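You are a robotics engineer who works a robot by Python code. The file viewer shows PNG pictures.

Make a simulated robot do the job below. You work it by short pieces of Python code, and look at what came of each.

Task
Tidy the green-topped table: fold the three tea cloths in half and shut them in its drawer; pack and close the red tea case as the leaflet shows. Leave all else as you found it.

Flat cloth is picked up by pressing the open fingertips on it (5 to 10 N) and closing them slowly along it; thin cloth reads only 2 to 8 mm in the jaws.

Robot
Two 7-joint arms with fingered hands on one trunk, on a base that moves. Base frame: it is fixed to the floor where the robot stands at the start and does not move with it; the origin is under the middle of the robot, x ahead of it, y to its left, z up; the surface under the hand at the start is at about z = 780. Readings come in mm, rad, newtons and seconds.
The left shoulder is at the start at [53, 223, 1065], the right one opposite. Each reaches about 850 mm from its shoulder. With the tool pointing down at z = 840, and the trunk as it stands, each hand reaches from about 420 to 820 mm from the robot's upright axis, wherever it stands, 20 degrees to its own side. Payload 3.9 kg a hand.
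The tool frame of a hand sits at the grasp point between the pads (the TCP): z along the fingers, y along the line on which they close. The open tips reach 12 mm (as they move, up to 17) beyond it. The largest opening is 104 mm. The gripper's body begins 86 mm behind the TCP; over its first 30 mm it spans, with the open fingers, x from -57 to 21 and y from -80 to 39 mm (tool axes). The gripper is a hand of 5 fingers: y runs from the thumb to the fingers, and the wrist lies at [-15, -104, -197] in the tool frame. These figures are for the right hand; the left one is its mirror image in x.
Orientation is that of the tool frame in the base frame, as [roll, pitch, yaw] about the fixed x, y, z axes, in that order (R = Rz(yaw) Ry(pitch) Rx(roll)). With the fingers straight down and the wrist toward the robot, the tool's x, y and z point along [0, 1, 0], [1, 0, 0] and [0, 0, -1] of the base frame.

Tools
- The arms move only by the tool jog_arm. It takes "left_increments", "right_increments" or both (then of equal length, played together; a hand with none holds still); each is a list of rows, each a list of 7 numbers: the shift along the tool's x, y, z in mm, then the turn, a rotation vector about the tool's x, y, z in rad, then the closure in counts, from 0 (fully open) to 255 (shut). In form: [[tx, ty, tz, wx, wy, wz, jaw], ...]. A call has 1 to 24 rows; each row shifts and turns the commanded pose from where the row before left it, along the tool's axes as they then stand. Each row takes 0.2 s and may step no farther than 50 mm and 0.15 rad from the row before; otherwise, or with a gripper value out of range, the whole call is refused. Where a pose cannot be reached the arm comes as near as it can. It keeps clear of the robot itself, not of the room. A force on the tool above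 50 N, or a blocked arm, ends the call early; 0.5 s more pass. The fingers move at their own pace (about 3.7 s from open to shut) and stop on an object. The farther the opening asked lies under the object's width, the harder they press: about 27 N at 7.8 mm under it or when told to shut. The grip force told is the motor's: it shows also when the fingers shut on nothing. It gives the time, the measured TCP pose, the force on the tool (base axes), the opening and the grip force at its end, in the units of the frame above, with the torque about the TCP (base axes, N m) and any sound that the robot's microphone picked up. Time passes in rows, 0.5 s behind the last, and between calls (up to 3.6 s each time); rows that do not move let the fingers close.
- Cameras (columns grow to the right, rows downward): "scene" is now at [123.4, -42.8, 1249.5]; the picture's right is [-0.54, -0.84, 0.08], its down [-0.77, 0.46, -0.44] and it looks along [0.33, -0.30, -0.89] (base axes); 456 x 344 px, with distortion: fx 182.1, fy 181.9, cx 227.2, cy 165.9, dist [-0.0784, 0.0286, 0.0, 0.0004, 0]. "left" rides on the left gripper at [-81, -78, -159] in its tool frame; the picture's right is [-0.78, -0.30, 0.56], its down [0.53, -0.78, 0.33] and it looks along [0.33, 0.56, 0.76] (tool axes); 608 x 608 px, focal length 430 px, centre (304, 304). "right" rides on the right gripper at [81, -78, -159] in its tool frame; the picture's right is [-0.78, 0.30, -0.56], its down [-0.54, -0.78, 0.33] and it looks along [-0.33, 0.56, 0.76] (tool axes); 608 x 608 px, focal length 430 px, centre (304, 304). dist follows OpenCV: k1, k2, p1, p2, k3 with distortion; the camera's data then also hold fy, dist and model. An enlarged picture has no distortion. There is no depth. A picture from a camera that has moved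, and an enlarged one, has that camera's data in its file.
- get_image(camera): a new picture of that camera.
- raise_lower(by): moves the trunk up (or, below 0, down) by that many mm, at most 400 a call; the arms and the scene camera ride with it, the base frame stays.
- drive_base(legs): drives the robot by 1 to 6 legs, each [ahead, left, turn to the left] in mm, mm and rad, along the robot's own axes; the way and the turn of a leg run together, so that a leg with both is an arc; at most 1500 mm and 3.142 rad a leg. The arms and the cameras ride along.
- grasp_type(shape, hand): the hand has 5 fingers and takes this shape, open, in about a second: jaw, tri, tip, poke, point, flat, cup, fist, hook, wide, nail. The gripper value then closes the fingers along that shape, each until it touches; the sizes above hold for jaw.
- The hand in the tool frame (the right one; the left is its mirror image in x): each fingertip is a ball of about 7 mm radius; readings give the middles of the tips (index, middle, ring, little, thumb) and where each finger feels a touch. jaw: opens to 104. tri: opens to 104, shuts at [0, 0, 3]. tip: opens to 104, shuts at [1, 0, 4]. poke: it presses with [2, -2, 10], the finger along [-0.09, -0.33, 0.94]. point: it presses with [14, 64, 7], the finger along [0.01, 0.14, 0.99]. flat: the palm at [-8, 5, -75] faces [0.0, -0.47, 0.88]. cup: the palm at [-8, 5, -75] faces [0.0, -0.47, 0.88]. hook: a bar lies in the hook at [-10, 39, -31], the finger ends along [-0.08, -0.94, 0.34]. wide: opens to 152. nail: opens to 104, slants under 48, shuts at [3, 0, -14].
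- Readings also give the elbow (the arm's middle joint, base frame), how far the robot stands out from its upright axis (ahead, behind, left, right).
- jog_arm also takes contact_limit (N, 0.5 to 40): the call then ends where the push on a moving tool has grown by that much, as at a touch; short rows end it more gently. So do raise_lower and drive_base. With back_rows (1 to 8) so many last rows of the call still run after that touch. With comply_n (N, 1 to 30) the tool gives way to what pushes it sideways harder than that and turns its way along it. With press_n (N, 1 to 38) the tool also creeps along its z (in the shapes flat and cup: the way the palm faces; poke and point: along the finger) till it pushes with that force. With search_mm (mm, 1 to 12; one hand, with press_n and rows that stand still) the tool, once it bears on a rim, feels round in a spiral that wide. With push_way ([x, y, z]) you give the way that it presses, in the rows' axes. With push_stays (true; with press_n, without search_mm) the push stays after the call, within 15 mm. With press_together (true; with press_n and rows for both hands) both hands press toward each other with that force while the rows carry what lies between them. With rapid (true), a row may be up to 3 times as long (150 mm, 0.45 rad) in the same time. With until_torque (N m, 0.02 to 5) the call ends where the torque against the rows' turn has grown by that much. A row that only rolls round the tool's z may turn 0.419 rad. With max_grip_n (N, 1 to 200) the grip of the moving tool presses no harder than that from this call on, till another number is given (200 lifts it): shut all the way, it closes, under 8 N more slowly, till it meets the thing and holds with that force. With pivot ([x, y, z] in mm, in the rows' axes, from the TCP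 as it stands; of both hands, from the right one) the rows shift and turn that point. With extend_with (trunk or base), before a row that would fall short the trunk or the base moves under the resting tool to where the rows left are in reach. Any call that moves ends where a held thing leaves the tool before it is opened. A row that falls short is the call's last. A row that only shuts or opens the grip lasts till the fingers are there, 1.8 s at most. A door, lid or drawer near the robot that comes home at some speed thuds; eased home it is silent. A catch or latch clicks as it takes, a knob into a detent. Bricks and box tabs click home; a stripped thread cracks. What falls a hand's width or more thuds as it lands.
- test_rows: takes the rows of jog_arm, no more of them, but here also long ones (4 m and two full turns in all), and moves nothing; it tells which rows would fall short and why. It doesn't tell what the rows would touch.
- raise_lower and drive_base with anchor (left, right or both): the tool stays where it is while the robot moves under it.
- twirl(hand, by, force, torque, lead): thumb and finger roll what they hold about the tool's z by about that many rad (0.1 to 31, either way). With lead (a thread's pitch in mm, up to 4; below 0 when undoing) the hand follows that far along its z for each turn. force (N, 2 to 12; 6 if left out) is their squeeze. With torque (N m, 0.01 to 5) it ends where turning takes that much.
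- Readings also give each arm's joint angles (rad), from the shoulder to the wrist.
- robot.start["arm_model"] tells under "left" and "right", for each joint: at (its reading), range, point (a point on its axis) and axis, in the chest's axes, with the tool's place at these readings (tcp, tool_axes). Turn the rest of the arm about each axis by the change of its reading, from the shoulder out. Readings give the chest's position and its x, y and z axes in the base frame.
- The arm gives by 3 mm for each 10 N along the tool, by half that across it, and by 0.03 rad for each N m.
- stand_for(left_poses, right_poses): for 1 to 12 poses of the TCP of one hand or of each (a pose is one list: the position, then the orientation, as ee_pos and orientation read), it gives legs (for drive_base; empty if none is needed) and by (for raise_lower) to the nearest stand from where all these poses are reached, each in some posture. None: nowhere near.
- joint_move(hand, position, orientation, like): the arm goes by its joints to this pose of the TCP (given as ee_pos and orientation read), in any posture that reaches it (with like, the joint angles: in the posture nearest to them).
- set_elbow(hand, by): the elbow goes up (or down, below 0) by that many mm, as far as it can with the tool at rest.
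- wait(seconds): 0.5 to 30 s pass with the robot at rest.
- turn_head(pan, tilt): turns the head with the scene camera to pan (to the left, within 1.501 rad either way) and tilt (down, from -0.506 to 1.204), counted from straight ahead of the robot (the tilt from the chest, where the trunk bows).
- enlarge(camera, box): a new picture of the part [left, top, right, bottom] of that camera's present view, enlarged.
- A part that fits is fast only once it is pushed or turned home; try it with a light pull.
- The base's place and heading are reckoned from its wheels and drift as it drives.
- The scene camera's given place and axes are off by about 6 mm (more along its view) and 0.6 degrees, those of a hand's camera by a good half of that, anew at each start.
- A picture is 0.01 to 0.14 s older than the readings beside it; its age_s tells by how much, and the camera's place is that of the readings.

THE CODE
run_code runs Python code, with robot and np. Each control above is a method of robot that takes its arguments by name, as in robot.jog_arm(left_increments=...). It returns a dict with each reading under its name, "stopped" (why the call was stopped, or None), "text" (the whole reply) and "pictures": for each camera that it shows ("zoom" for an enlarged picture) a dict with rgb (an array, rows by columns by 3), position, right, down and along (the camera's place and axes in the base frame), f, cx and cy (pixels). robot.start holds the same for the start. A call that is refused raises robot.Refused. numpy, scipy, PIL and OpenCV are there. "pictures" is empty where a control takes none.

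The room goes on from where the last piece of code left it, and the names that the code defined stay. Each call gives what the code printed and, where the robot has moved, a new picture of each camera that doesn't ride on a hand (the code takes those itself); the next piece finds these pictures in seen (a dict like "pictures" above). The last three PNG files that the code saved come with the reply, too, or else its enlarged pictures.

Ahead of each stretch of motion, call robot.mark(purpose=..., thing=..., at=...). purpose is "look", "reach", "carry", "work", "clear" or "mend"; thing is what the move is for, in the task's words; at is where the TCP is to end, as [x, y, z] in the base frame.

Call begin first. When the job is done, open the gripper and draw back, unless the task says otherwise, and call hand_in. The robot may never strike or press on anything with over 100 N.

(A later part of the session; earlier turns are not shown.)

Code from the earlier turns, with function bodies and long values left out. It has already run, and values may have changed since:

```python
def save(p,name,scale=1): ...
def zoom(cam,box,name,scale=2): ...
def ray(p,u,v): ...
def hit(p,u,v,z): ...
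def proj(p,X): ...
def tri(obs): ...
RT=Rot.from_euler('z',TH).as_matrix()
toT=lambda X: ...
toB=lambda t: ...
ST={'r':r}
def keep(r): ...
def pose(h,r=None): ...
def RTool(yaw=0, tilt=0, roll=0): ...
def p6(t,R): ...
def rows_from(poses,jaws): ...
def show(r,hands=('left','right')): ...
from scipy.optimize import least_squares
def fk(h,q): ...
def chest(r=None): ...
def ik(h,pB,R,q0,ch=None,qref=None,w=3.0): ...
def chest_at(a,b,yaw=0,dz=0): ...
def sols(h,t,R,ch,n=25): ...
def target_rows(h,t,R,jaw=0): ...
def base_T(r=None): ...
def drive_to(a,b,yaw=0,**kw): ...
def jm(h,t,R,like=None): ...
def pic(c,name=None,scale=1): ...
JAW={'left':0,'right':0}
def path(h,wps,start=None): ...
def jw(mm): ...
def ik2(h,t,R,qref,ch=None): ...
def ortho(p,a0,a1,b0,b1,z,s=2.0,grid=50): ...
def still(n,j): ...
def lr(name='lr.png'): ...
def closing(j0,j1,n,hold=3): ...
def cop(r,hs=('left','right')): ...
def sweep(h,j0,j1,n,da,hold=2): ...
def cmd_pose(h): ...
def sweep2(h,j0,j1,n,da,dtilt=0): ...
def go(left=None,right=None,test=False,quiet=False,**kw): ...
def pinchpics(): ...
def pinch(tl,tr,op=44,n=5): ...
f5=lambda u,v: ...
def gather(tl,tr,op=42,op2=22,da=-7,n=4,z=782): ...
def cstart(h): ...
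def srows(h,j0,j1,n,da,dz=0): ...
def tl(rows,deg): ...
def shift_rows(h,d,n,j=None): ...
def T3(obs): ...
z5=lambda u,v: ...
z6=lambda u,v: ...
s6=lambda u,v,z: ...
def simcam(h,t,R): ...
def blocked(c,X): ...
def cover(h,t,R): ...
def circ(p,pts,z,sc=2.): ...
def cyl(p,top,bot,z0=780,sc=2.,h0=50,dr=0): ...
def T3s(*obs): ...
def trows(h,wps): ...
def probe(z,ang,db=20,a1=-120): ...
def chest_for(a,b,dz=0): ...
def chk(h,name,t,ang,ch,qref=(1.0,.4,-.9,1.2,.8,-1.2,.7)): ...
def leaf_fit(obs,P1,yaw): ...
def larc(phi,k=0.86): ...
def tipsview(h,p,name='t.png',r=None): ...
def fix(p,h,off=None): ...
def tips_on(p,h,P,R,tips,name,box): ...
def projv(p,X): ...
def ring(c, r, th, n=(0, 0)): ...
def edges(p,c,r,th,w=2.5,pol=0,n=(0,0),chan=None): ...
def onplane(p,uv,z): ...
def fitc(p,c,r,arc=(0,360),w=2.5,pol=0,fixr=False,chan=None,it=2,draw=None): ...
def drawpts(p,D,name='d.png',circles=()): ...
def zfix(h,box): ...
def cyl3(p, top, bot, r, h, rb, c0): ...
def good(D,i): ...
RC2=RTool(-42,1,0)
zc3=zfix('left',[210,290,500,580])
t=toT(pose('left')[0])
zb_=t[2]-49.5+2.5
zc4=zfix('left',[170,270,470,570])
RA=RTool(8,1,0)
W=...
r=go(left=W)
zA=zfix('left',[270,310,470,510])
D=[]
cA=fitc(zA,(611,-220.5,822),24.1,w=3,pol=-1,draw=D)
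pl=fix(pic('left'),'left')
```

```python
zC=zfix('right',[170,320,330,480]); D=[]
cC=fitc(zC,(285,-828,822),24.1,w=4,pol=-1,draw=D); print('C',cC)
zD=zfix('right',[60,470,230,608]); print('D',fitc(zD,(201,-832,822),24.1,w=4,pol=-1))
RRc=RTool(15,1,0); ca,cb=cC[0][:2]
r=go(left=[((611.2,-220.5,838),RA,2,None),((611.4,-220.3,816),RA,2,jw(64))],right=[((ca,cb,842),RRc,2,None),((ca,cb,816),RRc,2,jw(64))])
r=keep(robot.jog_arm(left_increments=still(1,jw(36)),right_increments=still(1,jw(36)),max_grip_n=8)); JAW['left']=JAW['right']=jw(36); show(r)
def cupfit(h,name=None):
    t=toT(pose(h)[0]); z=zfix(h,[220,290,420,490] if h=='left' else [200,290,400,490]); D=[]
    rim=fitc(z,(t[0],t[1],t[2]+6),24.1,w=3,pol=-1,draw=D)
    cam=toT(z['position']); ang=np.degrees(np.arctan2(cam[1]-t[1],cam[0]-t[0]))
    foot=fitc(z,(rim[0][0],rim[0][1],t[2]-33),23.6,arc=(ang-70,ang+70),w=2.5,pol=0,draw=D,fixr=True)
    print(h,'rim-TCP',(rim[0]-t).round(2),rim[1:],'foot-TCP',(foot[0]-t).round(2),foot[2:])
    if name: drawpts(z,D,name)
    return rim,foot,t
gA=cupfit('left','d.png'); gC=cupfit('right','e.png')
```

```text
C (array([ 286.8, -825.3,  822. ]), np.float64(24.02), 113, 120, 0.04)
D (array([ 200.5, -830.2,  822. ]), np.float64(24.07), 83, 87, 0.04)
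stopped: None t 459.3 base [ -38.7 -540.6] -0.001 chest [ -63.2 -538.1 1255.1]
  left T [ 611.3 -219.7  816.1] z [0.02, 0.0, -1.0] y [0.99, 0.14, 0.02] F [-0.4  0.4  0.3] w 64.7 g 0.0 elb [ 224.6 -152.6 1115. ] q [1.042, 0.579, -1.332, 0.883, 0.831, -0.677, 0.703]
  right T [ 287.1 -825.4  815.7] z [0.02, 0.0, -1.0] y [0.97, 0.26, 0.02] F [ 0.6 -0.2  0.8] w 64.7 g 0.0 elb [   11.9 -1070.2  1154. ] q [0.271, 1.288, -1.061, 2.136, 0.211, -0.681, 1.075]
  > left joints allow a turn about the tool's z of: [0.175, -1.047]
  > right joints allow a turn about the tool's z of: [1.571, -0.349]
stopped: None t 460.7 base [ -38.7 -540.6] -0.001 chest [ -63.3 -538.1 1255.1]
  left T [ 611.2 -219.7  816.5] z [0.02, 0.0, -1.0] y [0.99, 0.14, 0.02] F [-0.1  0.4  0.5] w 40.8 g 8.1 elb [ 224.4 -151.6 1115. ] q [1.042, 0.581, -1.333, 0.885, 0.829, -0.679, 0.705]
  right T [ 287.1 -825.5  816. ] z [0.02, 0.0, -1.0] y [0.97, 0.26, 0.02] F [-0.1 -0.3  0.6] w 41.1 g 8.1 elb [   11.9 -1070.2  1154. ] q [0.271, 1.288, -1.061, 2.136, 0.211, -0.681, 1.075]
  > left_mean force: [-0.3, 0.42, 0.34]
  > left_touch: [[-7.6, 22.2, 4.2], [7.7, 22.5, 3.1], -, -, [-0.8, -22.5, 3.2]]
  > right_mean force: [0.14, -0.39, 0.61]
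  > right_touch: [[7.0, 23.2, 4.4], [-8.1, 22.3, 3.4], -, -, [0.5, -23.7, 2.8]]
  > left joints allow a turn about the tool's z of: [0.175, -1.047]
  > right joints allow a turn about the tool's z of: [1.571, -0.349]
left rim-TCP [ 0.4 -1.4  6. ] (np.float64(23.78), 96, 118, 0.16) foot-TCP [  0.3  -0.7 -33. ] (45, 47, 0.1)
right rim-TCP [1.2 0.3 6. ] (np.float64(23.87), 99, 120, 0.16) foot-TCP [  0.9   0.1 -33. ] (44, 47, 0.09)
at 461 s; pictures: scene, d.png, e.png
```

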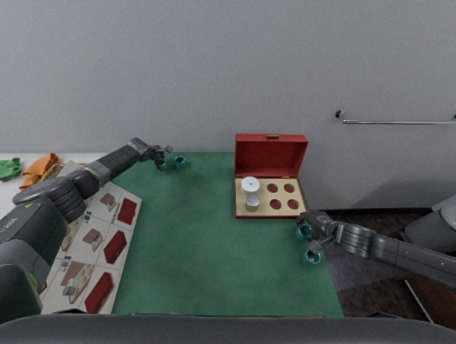

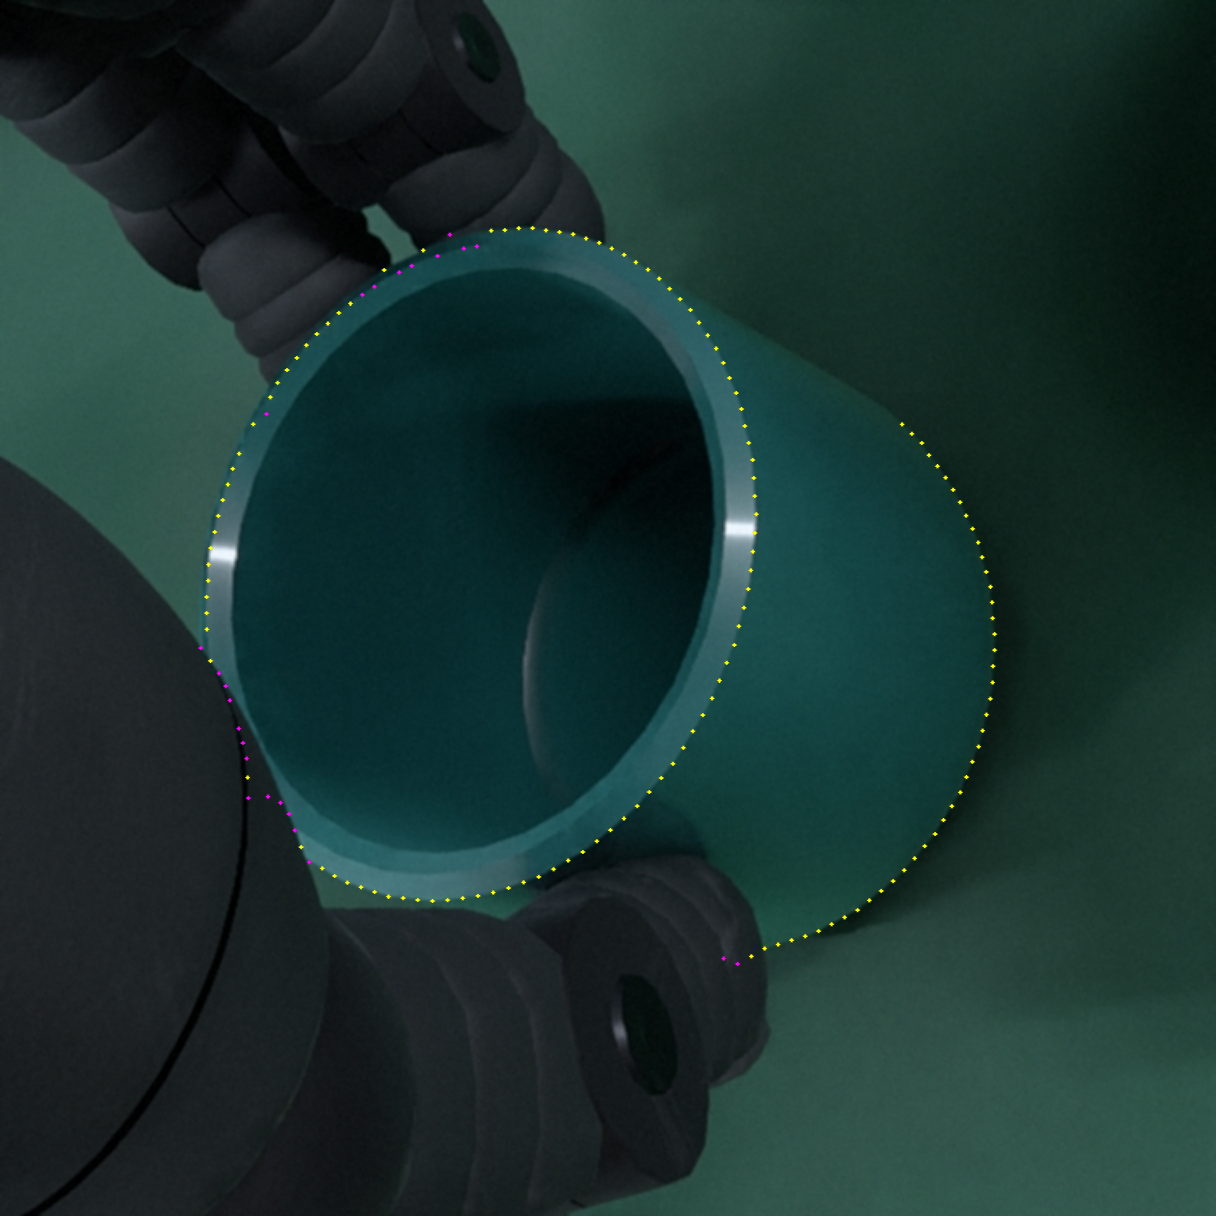

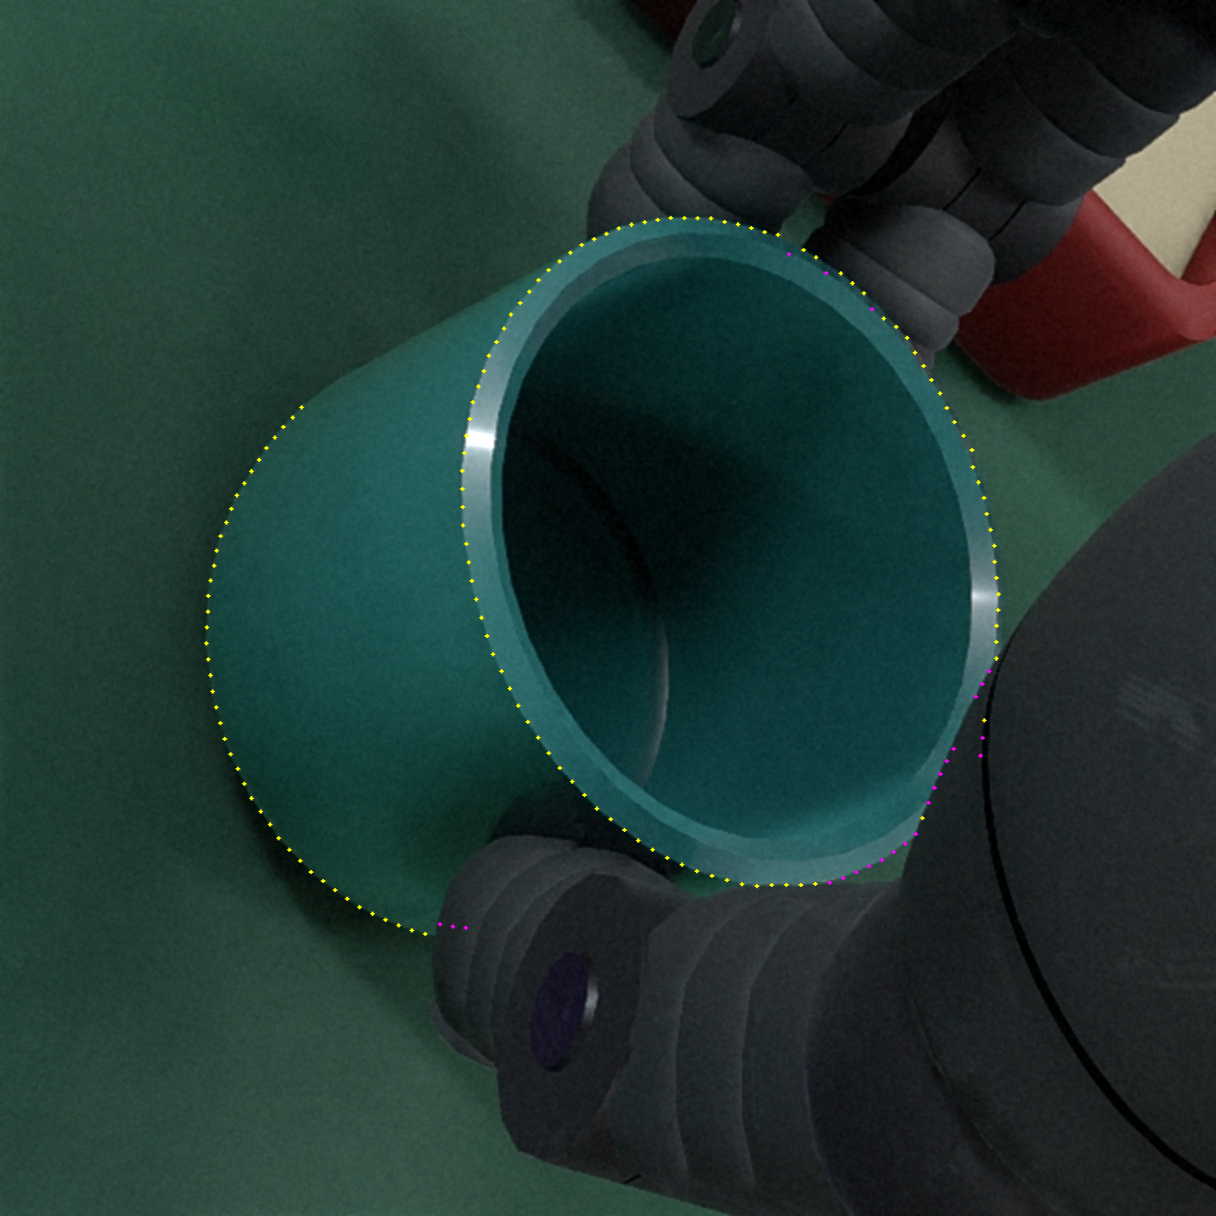

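```python
robot.mark(purpose='carry',thing='cup, into the back-left small hole',at=toB([484,-738.5,821]).tolist())
RA2=RTool(-36,1,0)
W=[((600,-225,868),RA,3,None),((555,-330,905),RTool(-3,1,0),4,None),((478,-600,918),RTool(-25,1,0),8,None),((481,-722,900),RTool(-35,1,0),4,None),((484,-738,858),RA2,4,None)]
go(left=W[:-1]+[((484,-738,820),RA2,5,None)],test=True)
r=go(left=W)
def holefit(h,c,rad=24.7,zz=804.5,name=None):
    t=toT(pose(h)[0]); z=zfix(h,[230,300,470,540] if h=='left' else [150,300,390,540]); D=[]
    cam=toT(z['position']); ang=np.degrees(np.arctan2(cam[1]-c[1],cam[0]-c[0]))
    f=fitc(z,(c[0],c[1],zz),rad,arc=(ang-80,ang+80),w=2.5,pol=1,draw=D); f2=fitc(z,(c[0],c[1],zz),rad,arc=(ang-80,ang+80),w=2.5,pol=1,fixr=True)
    print('hole',f,f2[0])
    if name: drawpts(z,D,name)
    return f2[0]
g=cupfit('left'); hb=holefit('left',(484,-738.5),name='d.png'); print('cup foot',g[1][0],'rim',g[0][0])
```

```text
every row is in reach
left_increments 24 38.3 0.048
stopped: None t 466.3 base [ -38.7 -540.6] -0.001 chest [ -63.5 -540.7 1255.1]
  left T [ 485.5 -738.9  857.1] z [0.01, -0.01, -1.0] y [0.81, -0.58, 0.01] F [-0.5  0.4 -0.1] w 41.1 g 7.9 elb [ 257.9 -404.1 1112. ] q [1.098, -0.213, -1.494, 0.871, 0.703, -0.845, 0.663]
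  > left_touch: [[-7.9, 22.2, 4.2], [6.8, 21.6, 3.7], -, -, [-1.7, -23.7, 2.9]]
  > right_touch: [[6.2, 21.7, 4.2], [-6.6, 21.0, 4.2], -, -, [0.8, -23.4, 3.5]]
  > left joints allow a turn about the tool's z of: [0.698, -0.524]
left rim-TCP [-0.6 -0.8  6. ] (np.float64(24.18), 63, 108, 0.17) foot-TCP [ -0.4  -0.4 -33. ] (44, 47, 0.06)
hole (array([ 484.5, -739.3,  804.5]), np.float64(24.68), 54, 54, 0.1) [ 484.6 -739.3  804.5]
cup foot [ 485.1 -739.3  824.1] rim [ 484.9 -739.7  863.1]
at 466 s; pictures: scene, d.png
```

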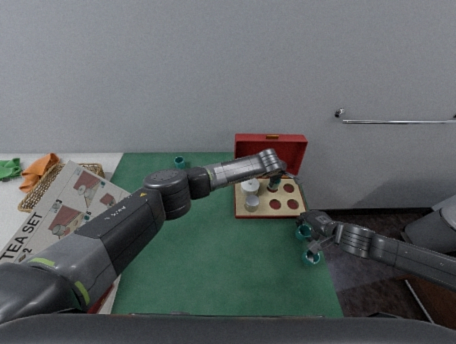

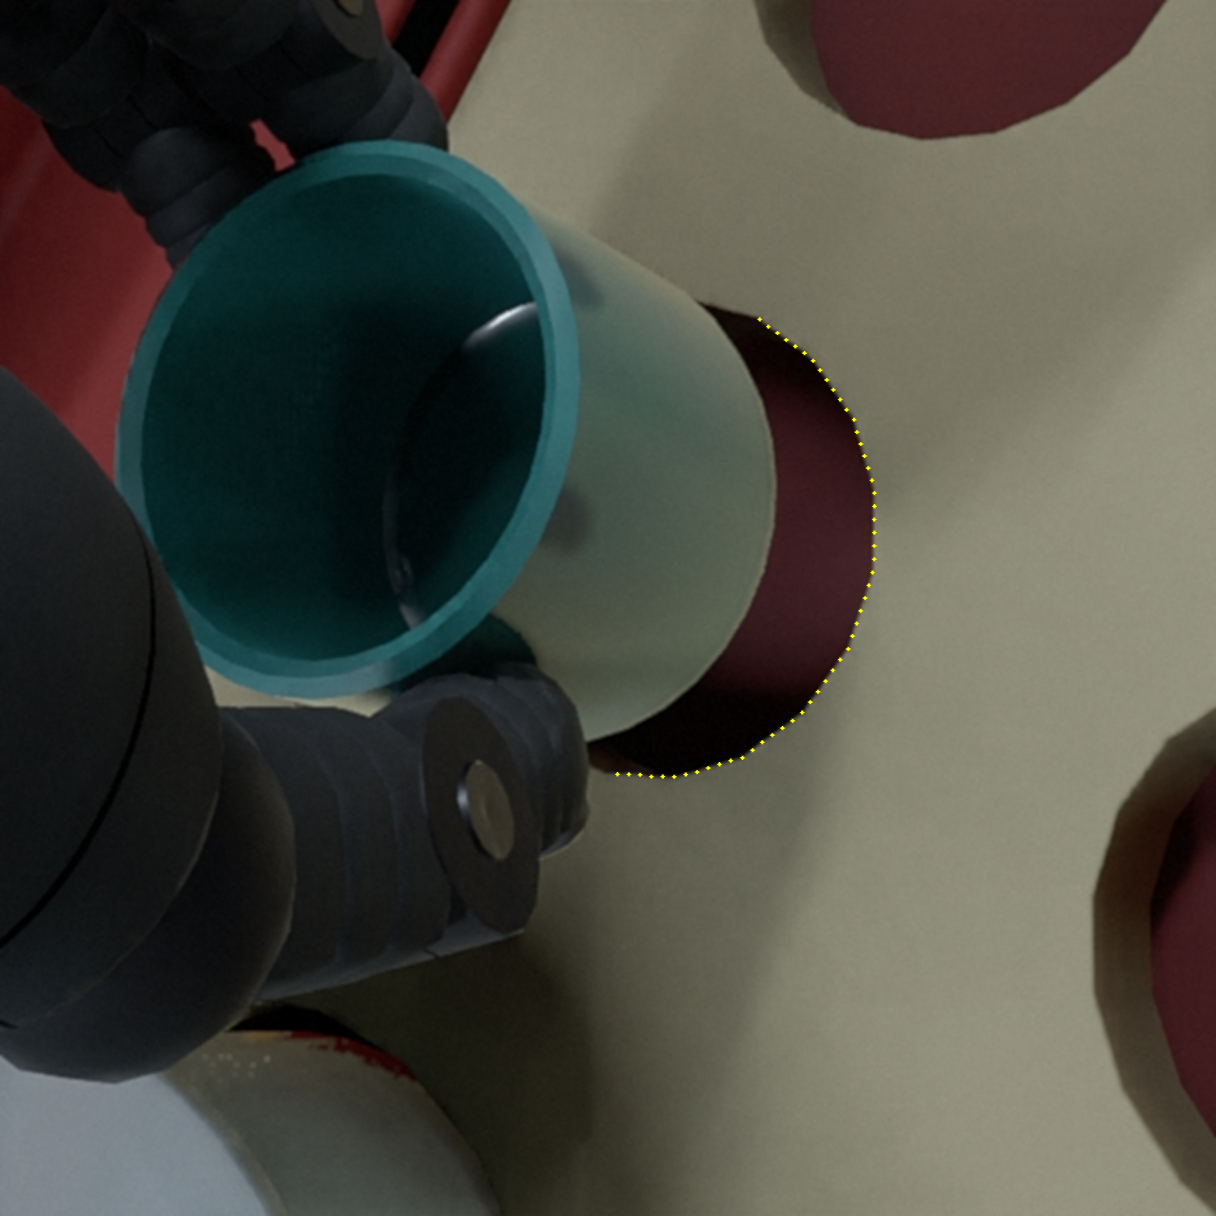

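```python
def cmdT(h): return np.mean([toT(cmd_pose(h)) for _ in range(2)],0)
def seat(h,foot,hole,zend,lim=4):
    t=toT(pose(h)[0]); c=cmdT(h); d=np.array(hole[:2])-np.array(foot[:2])
    d=d+0.5*(t-c)[:2]; print('cmd',c.round(1),'meas',t,'shift',d.round(2))
    dz=zend-t[2]; R=pose(h)[1]; j=JAW[h]
    steps=[np.r_[d,-8.]]+[np.array([0,0,(dz+8)/8.])]*8
    rows=[[float(x) for x in R.T@RT@s]+[0,0,0,j] for s in steps]
    r=keep(robot.jog_arm(**{h+'_increments':rows},contact_limit=lim)); show(r,[h]); print(r[h+'_ft_torque']); return r
r=seat('left',g[1][0],hb,818)
z=zfix('left',[200,280,460,540]); drawpts(z,[])
```

```text
cmd [ 485.3 -739.1  857.4] meas [ 485.5 -738.9  857.1] shift [-0.4  0.1]
stopped: stopped in row 8 (left hand): the force on the tool changed by as much as was asked; the commanded pose now lies on the row's line, as far along as the tool got t 468.4 base [ -38.7 -540.6] -0.001 chest [ -63.5 -540.7 1255.1]
  left T [ 485.  -738.4  832.5] z [0.01, -0.01, -1.0] y [0.81, -0.58, 0.01] F [-0.3  0.4 -0.3] w 41.1 g 8.2 elb [ 249.3 -412.  1102. ] q [1.058, -0.237, -1.499, 0.796, 0.686, -0.787, 0.642]
  > left_touch: [[-7.5, 22.4, 4.6], [7.3, 21.8, 2.6], -, -, [-0.8, -22.8, 3.3]]
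  > right_touch: [[7.2, 22.0, 4.0], [-6.9, 21.5, 2.4], -, -, [0.5, -24.4, 3.6]]
  > left joints allow a turn about the tool's z of: [0.349, -0.349]
  > stopped in row 8 (left hand): the force on the tool changed by as much as was asked; the commanded pose now lies on the row's line, as far along as the tool got
[-0.07, -0.02, -0.02]
at 468 s; pictures: scene, d.png
```

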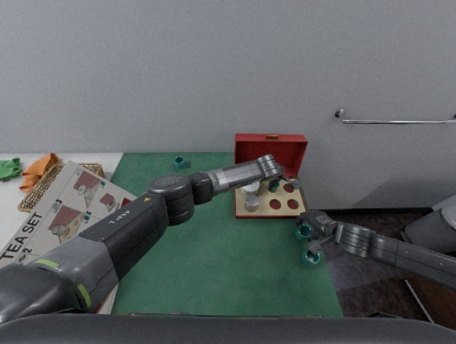

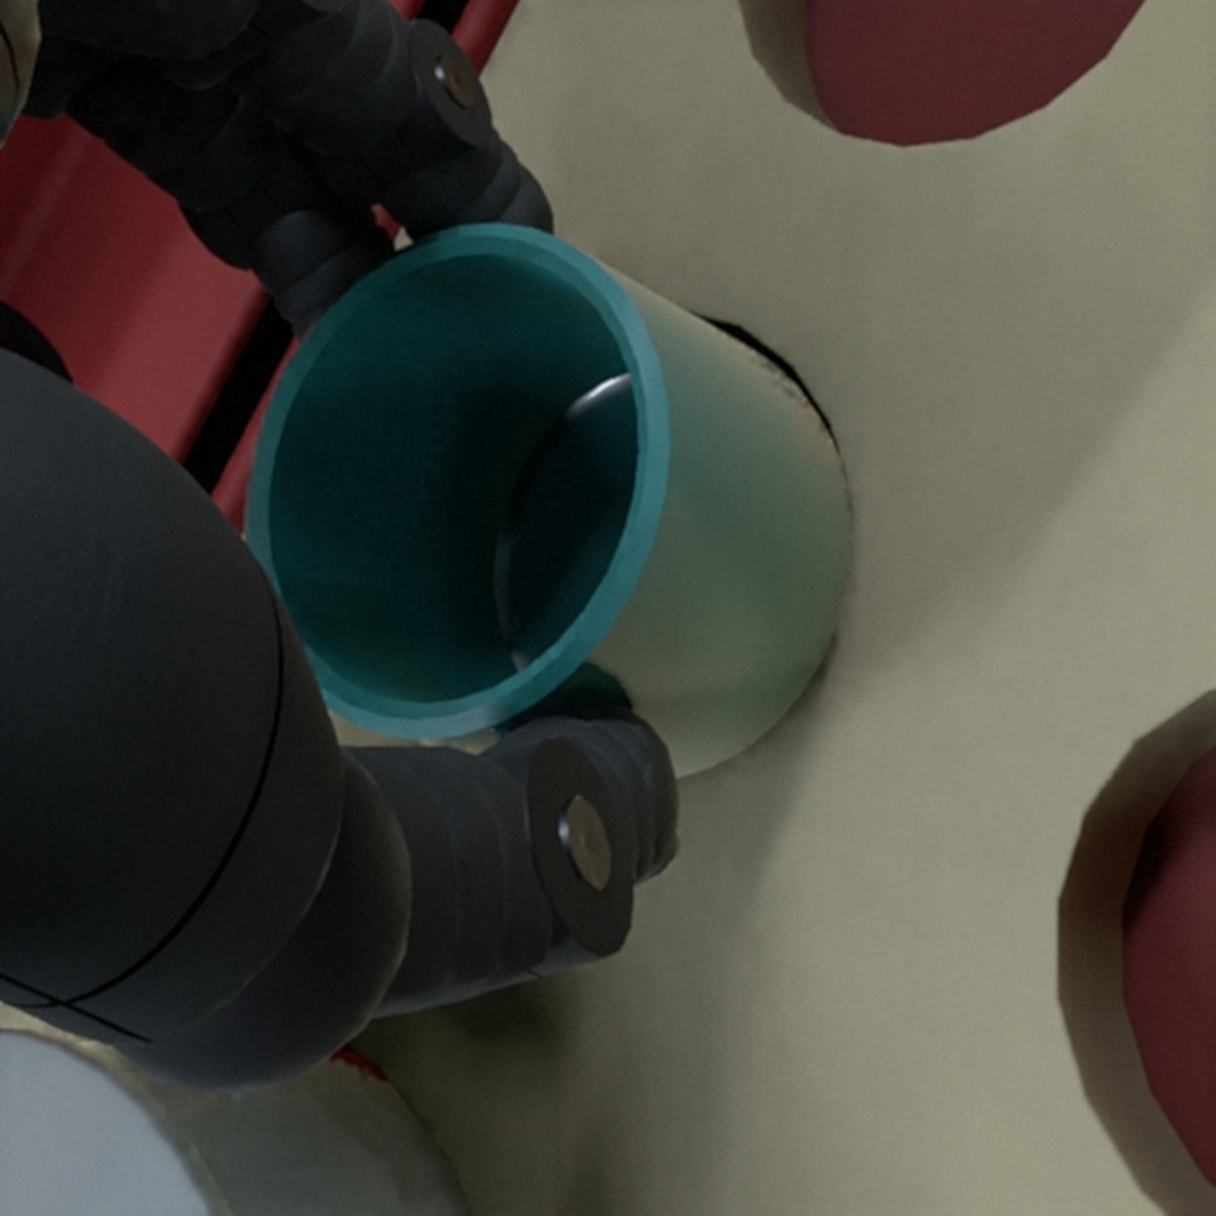

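```python
r=keep(robot.jog_arm(left_increments=shift_rows('left',[-0.2,-0.7,-14.5],5,JAW['left']),contact_limit=5)); show(r,['left'])
z=zfix('left',[200,280,460,540]); drawpts(z,[])
```

```text
stopped: None t 469.7 base [ -38.7 -540.6] -0.001 chest [ -64.  -540.3 1255.1]
  left T [ 484.9 -739.1  820.6] z [0.02, -0.01, -1.0] y [0.81, -0.58, 0.02] F [0.1 1.5 4.3] w 41.1 g 7.6 elb [ 244.4 -418.1 1098. ] q [1.038, -0.258, -1.501, 0.742, 0.681, -0.75, 0.625]
  > left_touch: [[-8.3, 22.3, 3.8], [7.0, 21.3, 3.3], -, -, [0.0, -23.7, 2.8]]
  > right_touch: [[7.3, 22.2, 4.3], [-7.3, 21.1, 3.4], -, -, [-0.1, -23.9, 2.8]]
  > left joints allow a turn about the tool's z of: [0.349, -0.349]
at 470 s; pictures: scene, d.png
```

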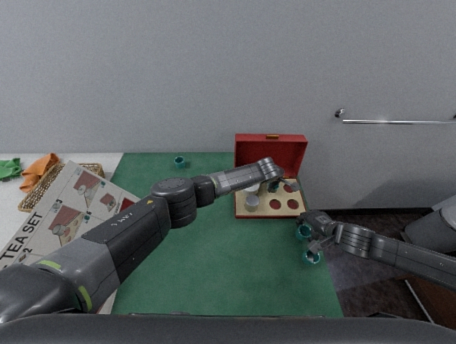

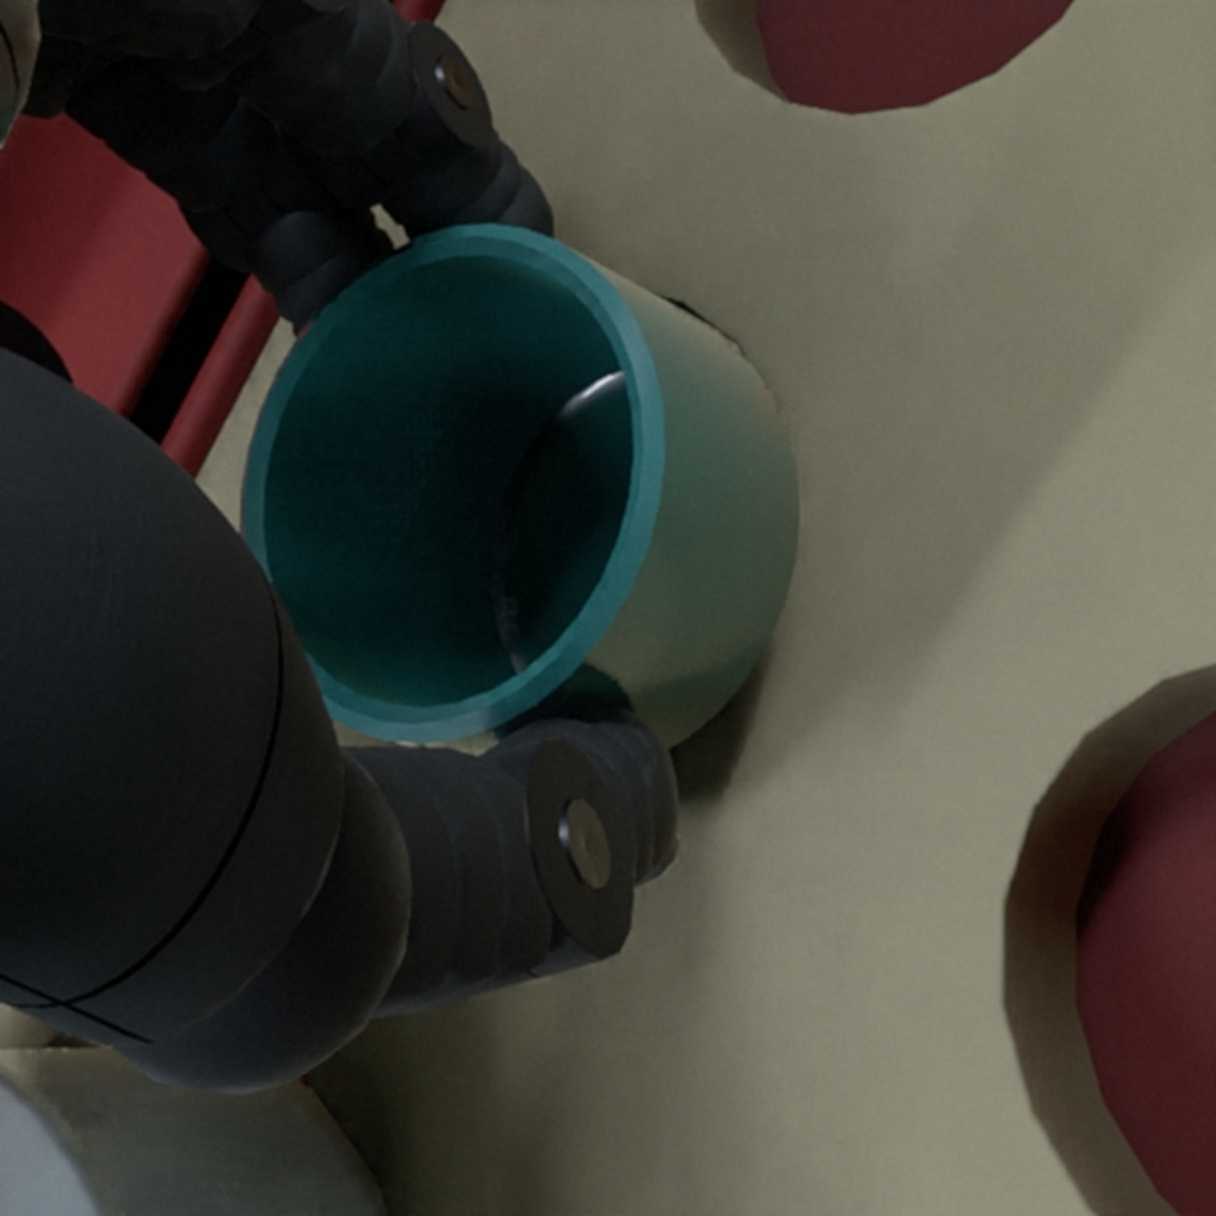

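```python
robot.mark(purpose='clear',thing='cup in the back-left hole',at=toB([484,-738,865]).tolist())
r=keep(robot.jog_arm(left_increments=still(1,jw(60)))); JAW['left']=jw(60)
robot.mark(purpose='carry',thing='cup, into the back-right small hole',at=toB([484.7,-811.5,821]).tolist())
RB=RTool(0,1,0); RR2=RTool(5,1,0)
WL=[((484,-738,868),RA2,3,None),((478,-665,900),RTool(-30,1,0),3,jw(68)),((500,-520,905),RTool(-18,1,0),4,None),((595,-355,892),RTool(-4,1,0),5,None),((627,-310,858),RB,5,None)]
WR=[(None,None,5,None),((291,-825,862),RRc,3,None),((395,-818,880),RTool(10,1,0),5,None),((484,-811.5,858),RR2,7,None)]
r=go(left=WL,right=WR)
g=cupfit('right'); hb=holefit('right',(484.7,-811.5),zz=805.5,name='d.png'); print('cup foot',g[1][0],'rim',g[0][0])
zA=zfix('left',[270,310,470,510]); cB=fitc(zA,(629.4,-309.3,822),24.1,w=3,pol=-1); print(cB)
```

```text
stopped: None t 477.2 base [ -38.7 -540.6] -0.001 chest [ -62.  -538.2 1255.7]
  left T [ 627.7 -310.   853.6] z [0.02, -0.01, -1.0] y [1.0, -0.0, 0.02] F [-0.5  0.4  0.2] w 67.9 g 0.0 elb [ 246.7 -180.8 1127. ] q [1.114, 0.483, -1.349, 0.944, 0.841, -0.759, 0.668]
  right T [ 484.3 -811.   857.6] z [0.02, -0.0, -1.0] y [1.0, 0.09, 0.02] F [ 0.2 -0.3  0.2] w 40.0 g 7.4 elb [  125.5 -1001.9  1092. ] q [0.702, 0.874, -0.991, 1.663, 0.613, -0.935, 0.723]
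  > right_touch: [[7.0, 21.8, 3.8], [-6.9, 21.0, 3.3], -, -, [-0.3, -23.7, 3.2]]
  > left joints allow a turn about the tool's z of: [0.349, -1.047]
  > right joints allow a turn about the tool's z of: [1.745, -2.269]
right rim-TCP [-0.1 -0.2  6. ] (np.float64(24.07), 75, 119, 0.15) foot-TCP [  0.3  -0.7 -33. ] (44, 47, 0.09)
hole (array([ 485.4, -812.6,  805.5]), np.float64(24.64), 54, 54, 0.1) [ 485.5 -812.7  805.5]
cup foot [ 484.6 -811.8  824.6] rim [ 484.2 -811.2  863.6]
(array([ 629.3, -308.8,  822. ]), np.float64(24.06), 102, 120, 0.04)
at 477 s; pictures: scene, d.png
```

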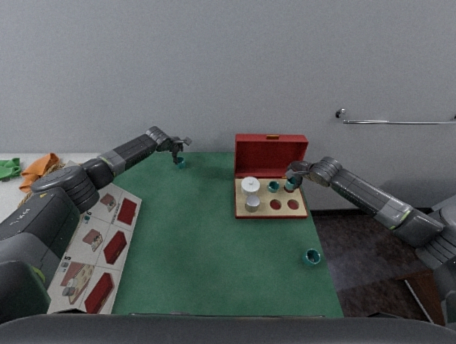

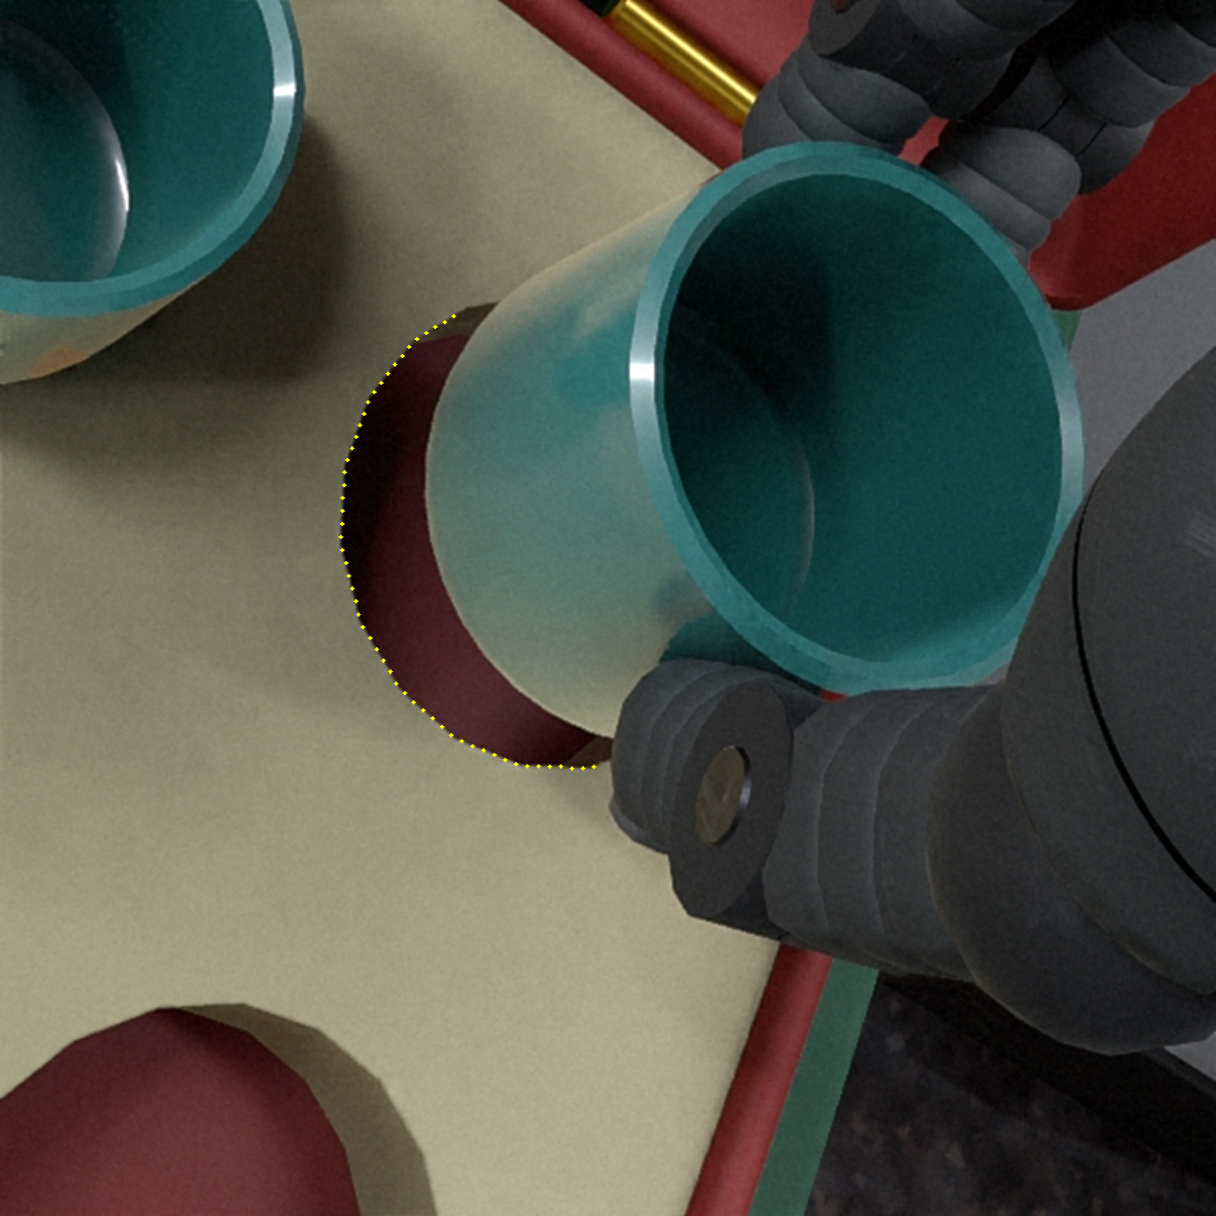

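```python
r=seat('right',g[1][0],hb,818,5)
z=zfix('right',[150,280,410,540]); drawpts(z,[])
```

```text
cmd [ 484.5 -811.7  857.7] meas [ 484.3 -811.   857.6] shift [ 0.8 -0.6]
stopped: stopped in row 8 (right hand): the force on the tool changed by as much as was asked; the commanded pose now lies on the row's line, as far along as the tool got t 479.5 base [ -38.7 -540.6] -0.001 chest [ -62.3 -538.4 1255.7]
  right T [ 485.7 -813.   831.7] z [0.02, -0.0, -1.0] y [1.0, 0.09, 0.02] F [-0.  -2.4  2. ] w 40.6 g 8.1 elb [ 125.  -994.9 1082. ] q [0.67, 0.845, -0.998, 1.599, 0.581, -0.878, 0.716]
  > right_touch: [[6.8, 21.3, 4.1], [-7.5, 21.2, 3.3], -, -, [0.3, -24.7, 3.1]]
  > right joints allow a turn about the tool's z of: [2.618, -1.92]
  > stopped in row 8 (right hand): the force on the tool changed by as much as was asked; the commanded pose now lies on the row's line, as far along as the tool got
[0.06, 0.05, 0.02]
at 480 s; pictures: scene, d.png
```

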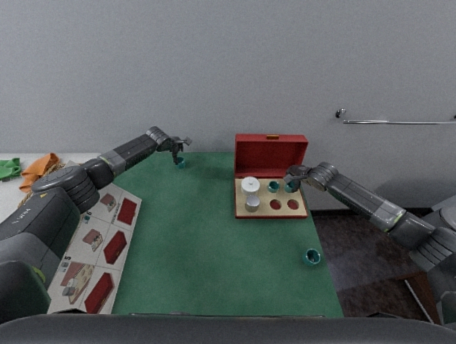

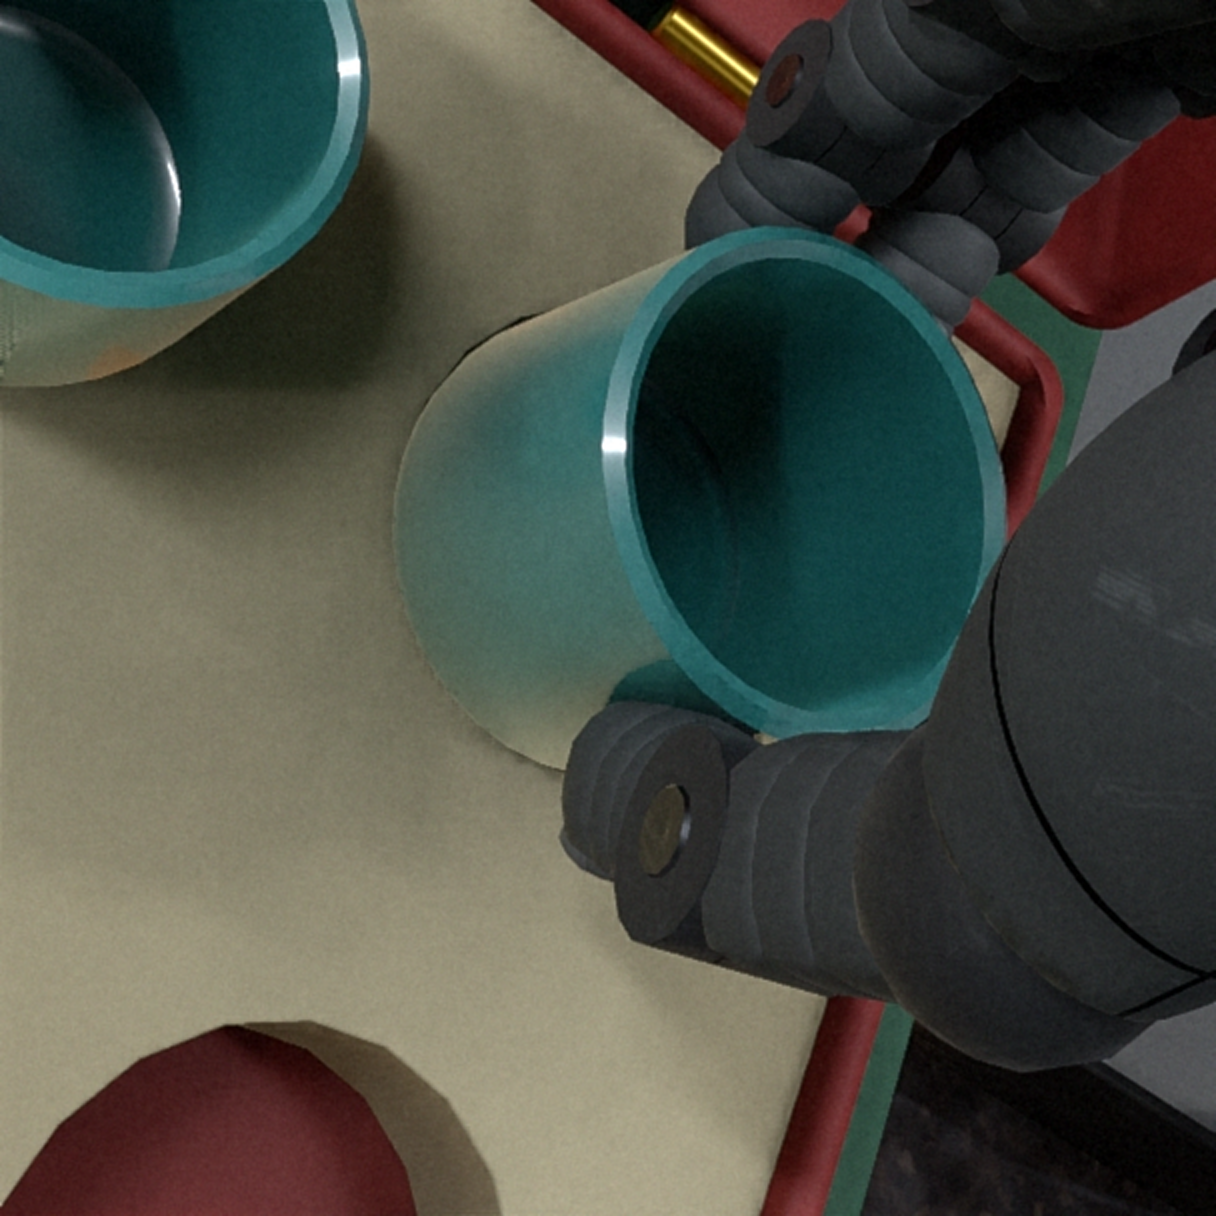

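```python
r=keep(robot.jog_arm(right_increments=shift_rows('right',[0,-0.7,-0.5],1,JAW['right'])+shift_rows('right',[0,0,-12.5],5,JAW['right']),contact_limit=5)); show(r,['right'])
z=zfix('right',[150,280,410,540]); drawpts(z,[])
```

```text
stopped: stopped in row 5 (right hand): the force on the tool changed by as much as was asked; the commanded pose now lies on the row's line, as far along as the tool got t 481.0 base [ -38.7 -540.6] -0.001 chest [ -62.6 -538.3 1255.7]
  right T [ 485.9 -814.   829.2] z [0.03, -0.0, -1.0] y [1.0, 0.09, 0.03] F [-0.1 -3.5  3. ] w 40.8 g 8.5 elb [ 124.1 -995.1 1081. ] q [0.663, 0.843, -0.995, 1.593, 0.572, -0.871, 0.717]
  > right_touch: [[6.6, 21.2, 4.6], [-7.4, 20.9, 3.4], -, -, [-1.1, -24.2, 2.5]]
  > right joints allow a turn about the tool's z of: [2.618, -1.92]
  > stopped in row 5 (right hand): the force on the tool changed by as much as was asked; the commanded pose now lies on the row's line, as far along as the tool got
at 481 s; pictures: scene, d.png
```

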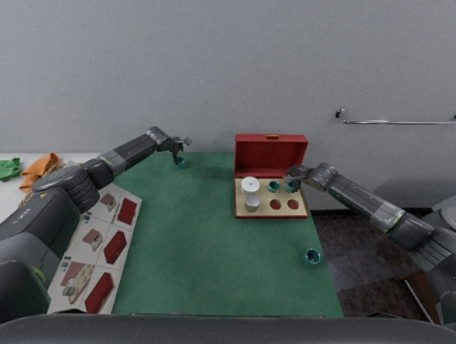

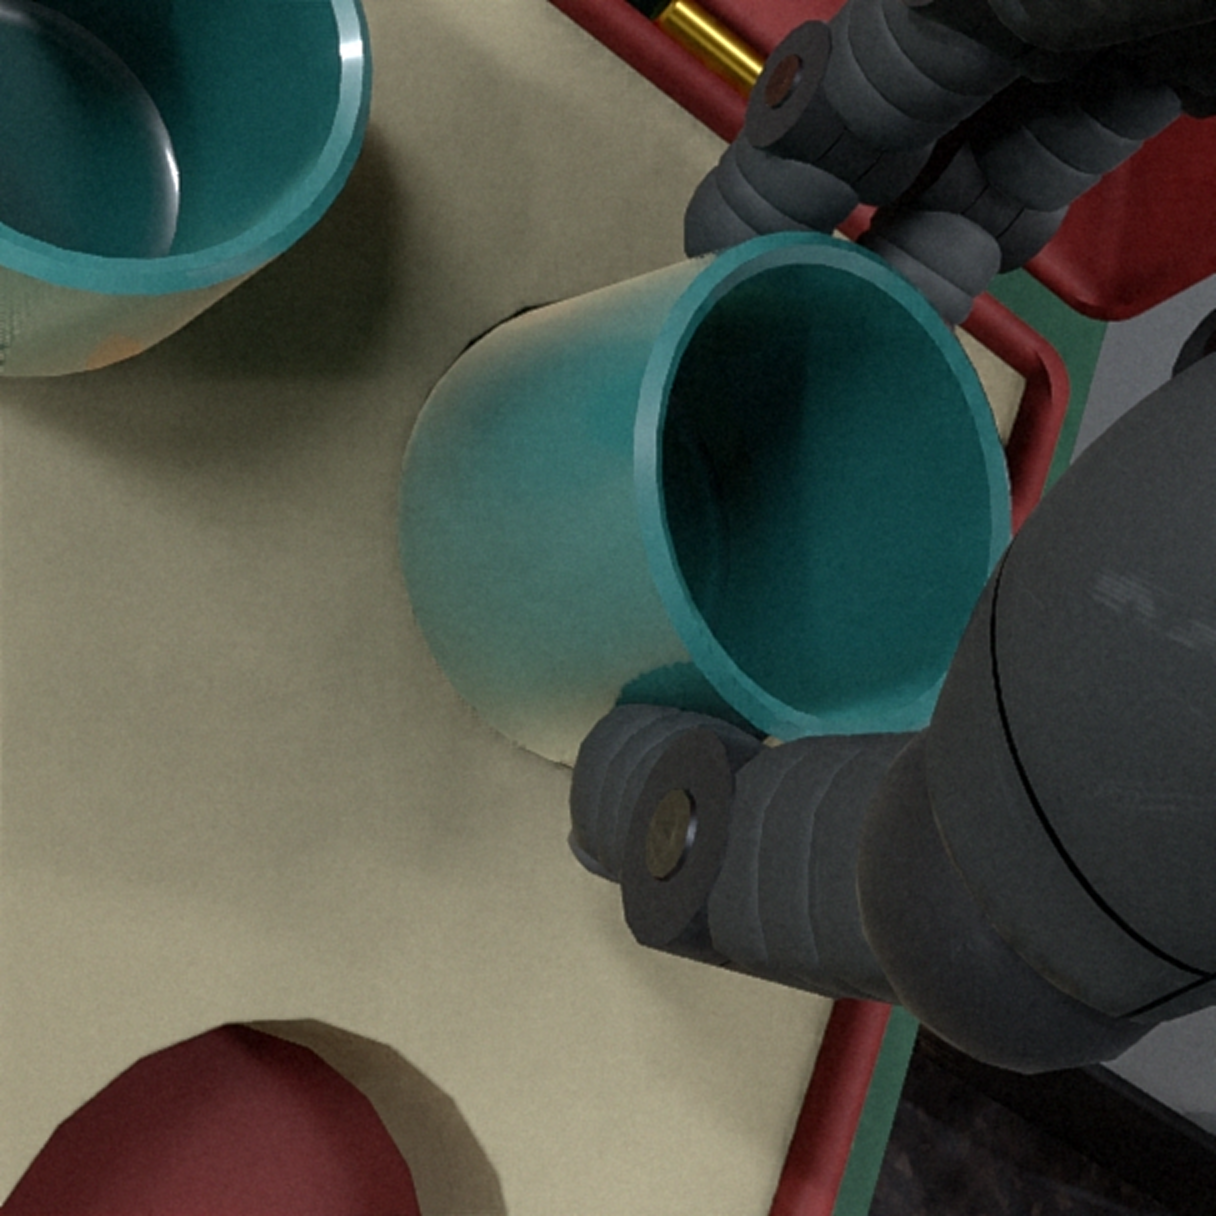

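```python
def rimpose(h,box=None,name=None,r0=24.05):
    t=toT(pose(h)[0]); z=zfix(h,box or ([220,290,420,490] if h=='left' else [200,290,400,490]))
    x=np.r_[t[:2],t[2]+6,0,0]; th=np.radians(np.arange(0,360,3.))
    for w in (4,2.5,1.5,1.0):
        uv=edges(z,x[:3],r0,th,w,-1,n=(-x[3],-x[4]))
        d=(((uv[:,0]-z['cx'])/z['f'])[:,None]*np.array(z['right'])+((uv[:,1]-z['cy'])/z['f'])[:,None]*np.array(z['down'])+np.array(z['along']))@RT; o=toT(z['position'])
        def res(x):
            ax=np.array([x[3],x[4],1.]); ax/=np.linalg.norm(ax); P=o+d*(((x[:3]-o)@ax)/(d@ax))[:,None]; return np.linalg.norm(P-x[:3],axis=1)-r0
        s=least_squares(res,x,loss='cauchy',f_scale=0.15); x=s.x
    ok=np.abs(s.fun)<0.3
    if name: drawpts(z,[(uv,ok)],name)
    print('rim',x[:3].round(2),'rel',(x[:3]-t).round(2),'lean deg (a,b)',np.degrees(np.arctan(x[3:])).round(2),ok.sum(),np.std(s.fun[ok]).round(3)); return x
x=rimpose('right',name='d.png')
print(ST['r']['right_ft_torque'], cmdT('right'))
pr=fix(pic('right'),'right'); print('cup A rim',fitc(pr,(485,-739,827),24.1,w=3,pol=-1)); print('FR hole',fitc(pr,(405,-812,805.5),24.7,w=3,pol=1))
```

```text
rim [ 489.6 -818.8  829.2] rel [ 3.7 -4.9  0. ] lean deg (a,b) [-5.2  0.7] 53 0.152
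[0.05, 0.12, 0.03] [ 485.  -813.   828.1]
cup A rim (array([ 484.6, -740.8,  827. ]), np.float64(23.47), 58, 93, 0.14)
FR hole (array([ 406.9, -812.8,  805.5]), np.float64(24.54), 75, 76, 0.11)
at 481 s; pictures: scene, d.png
```

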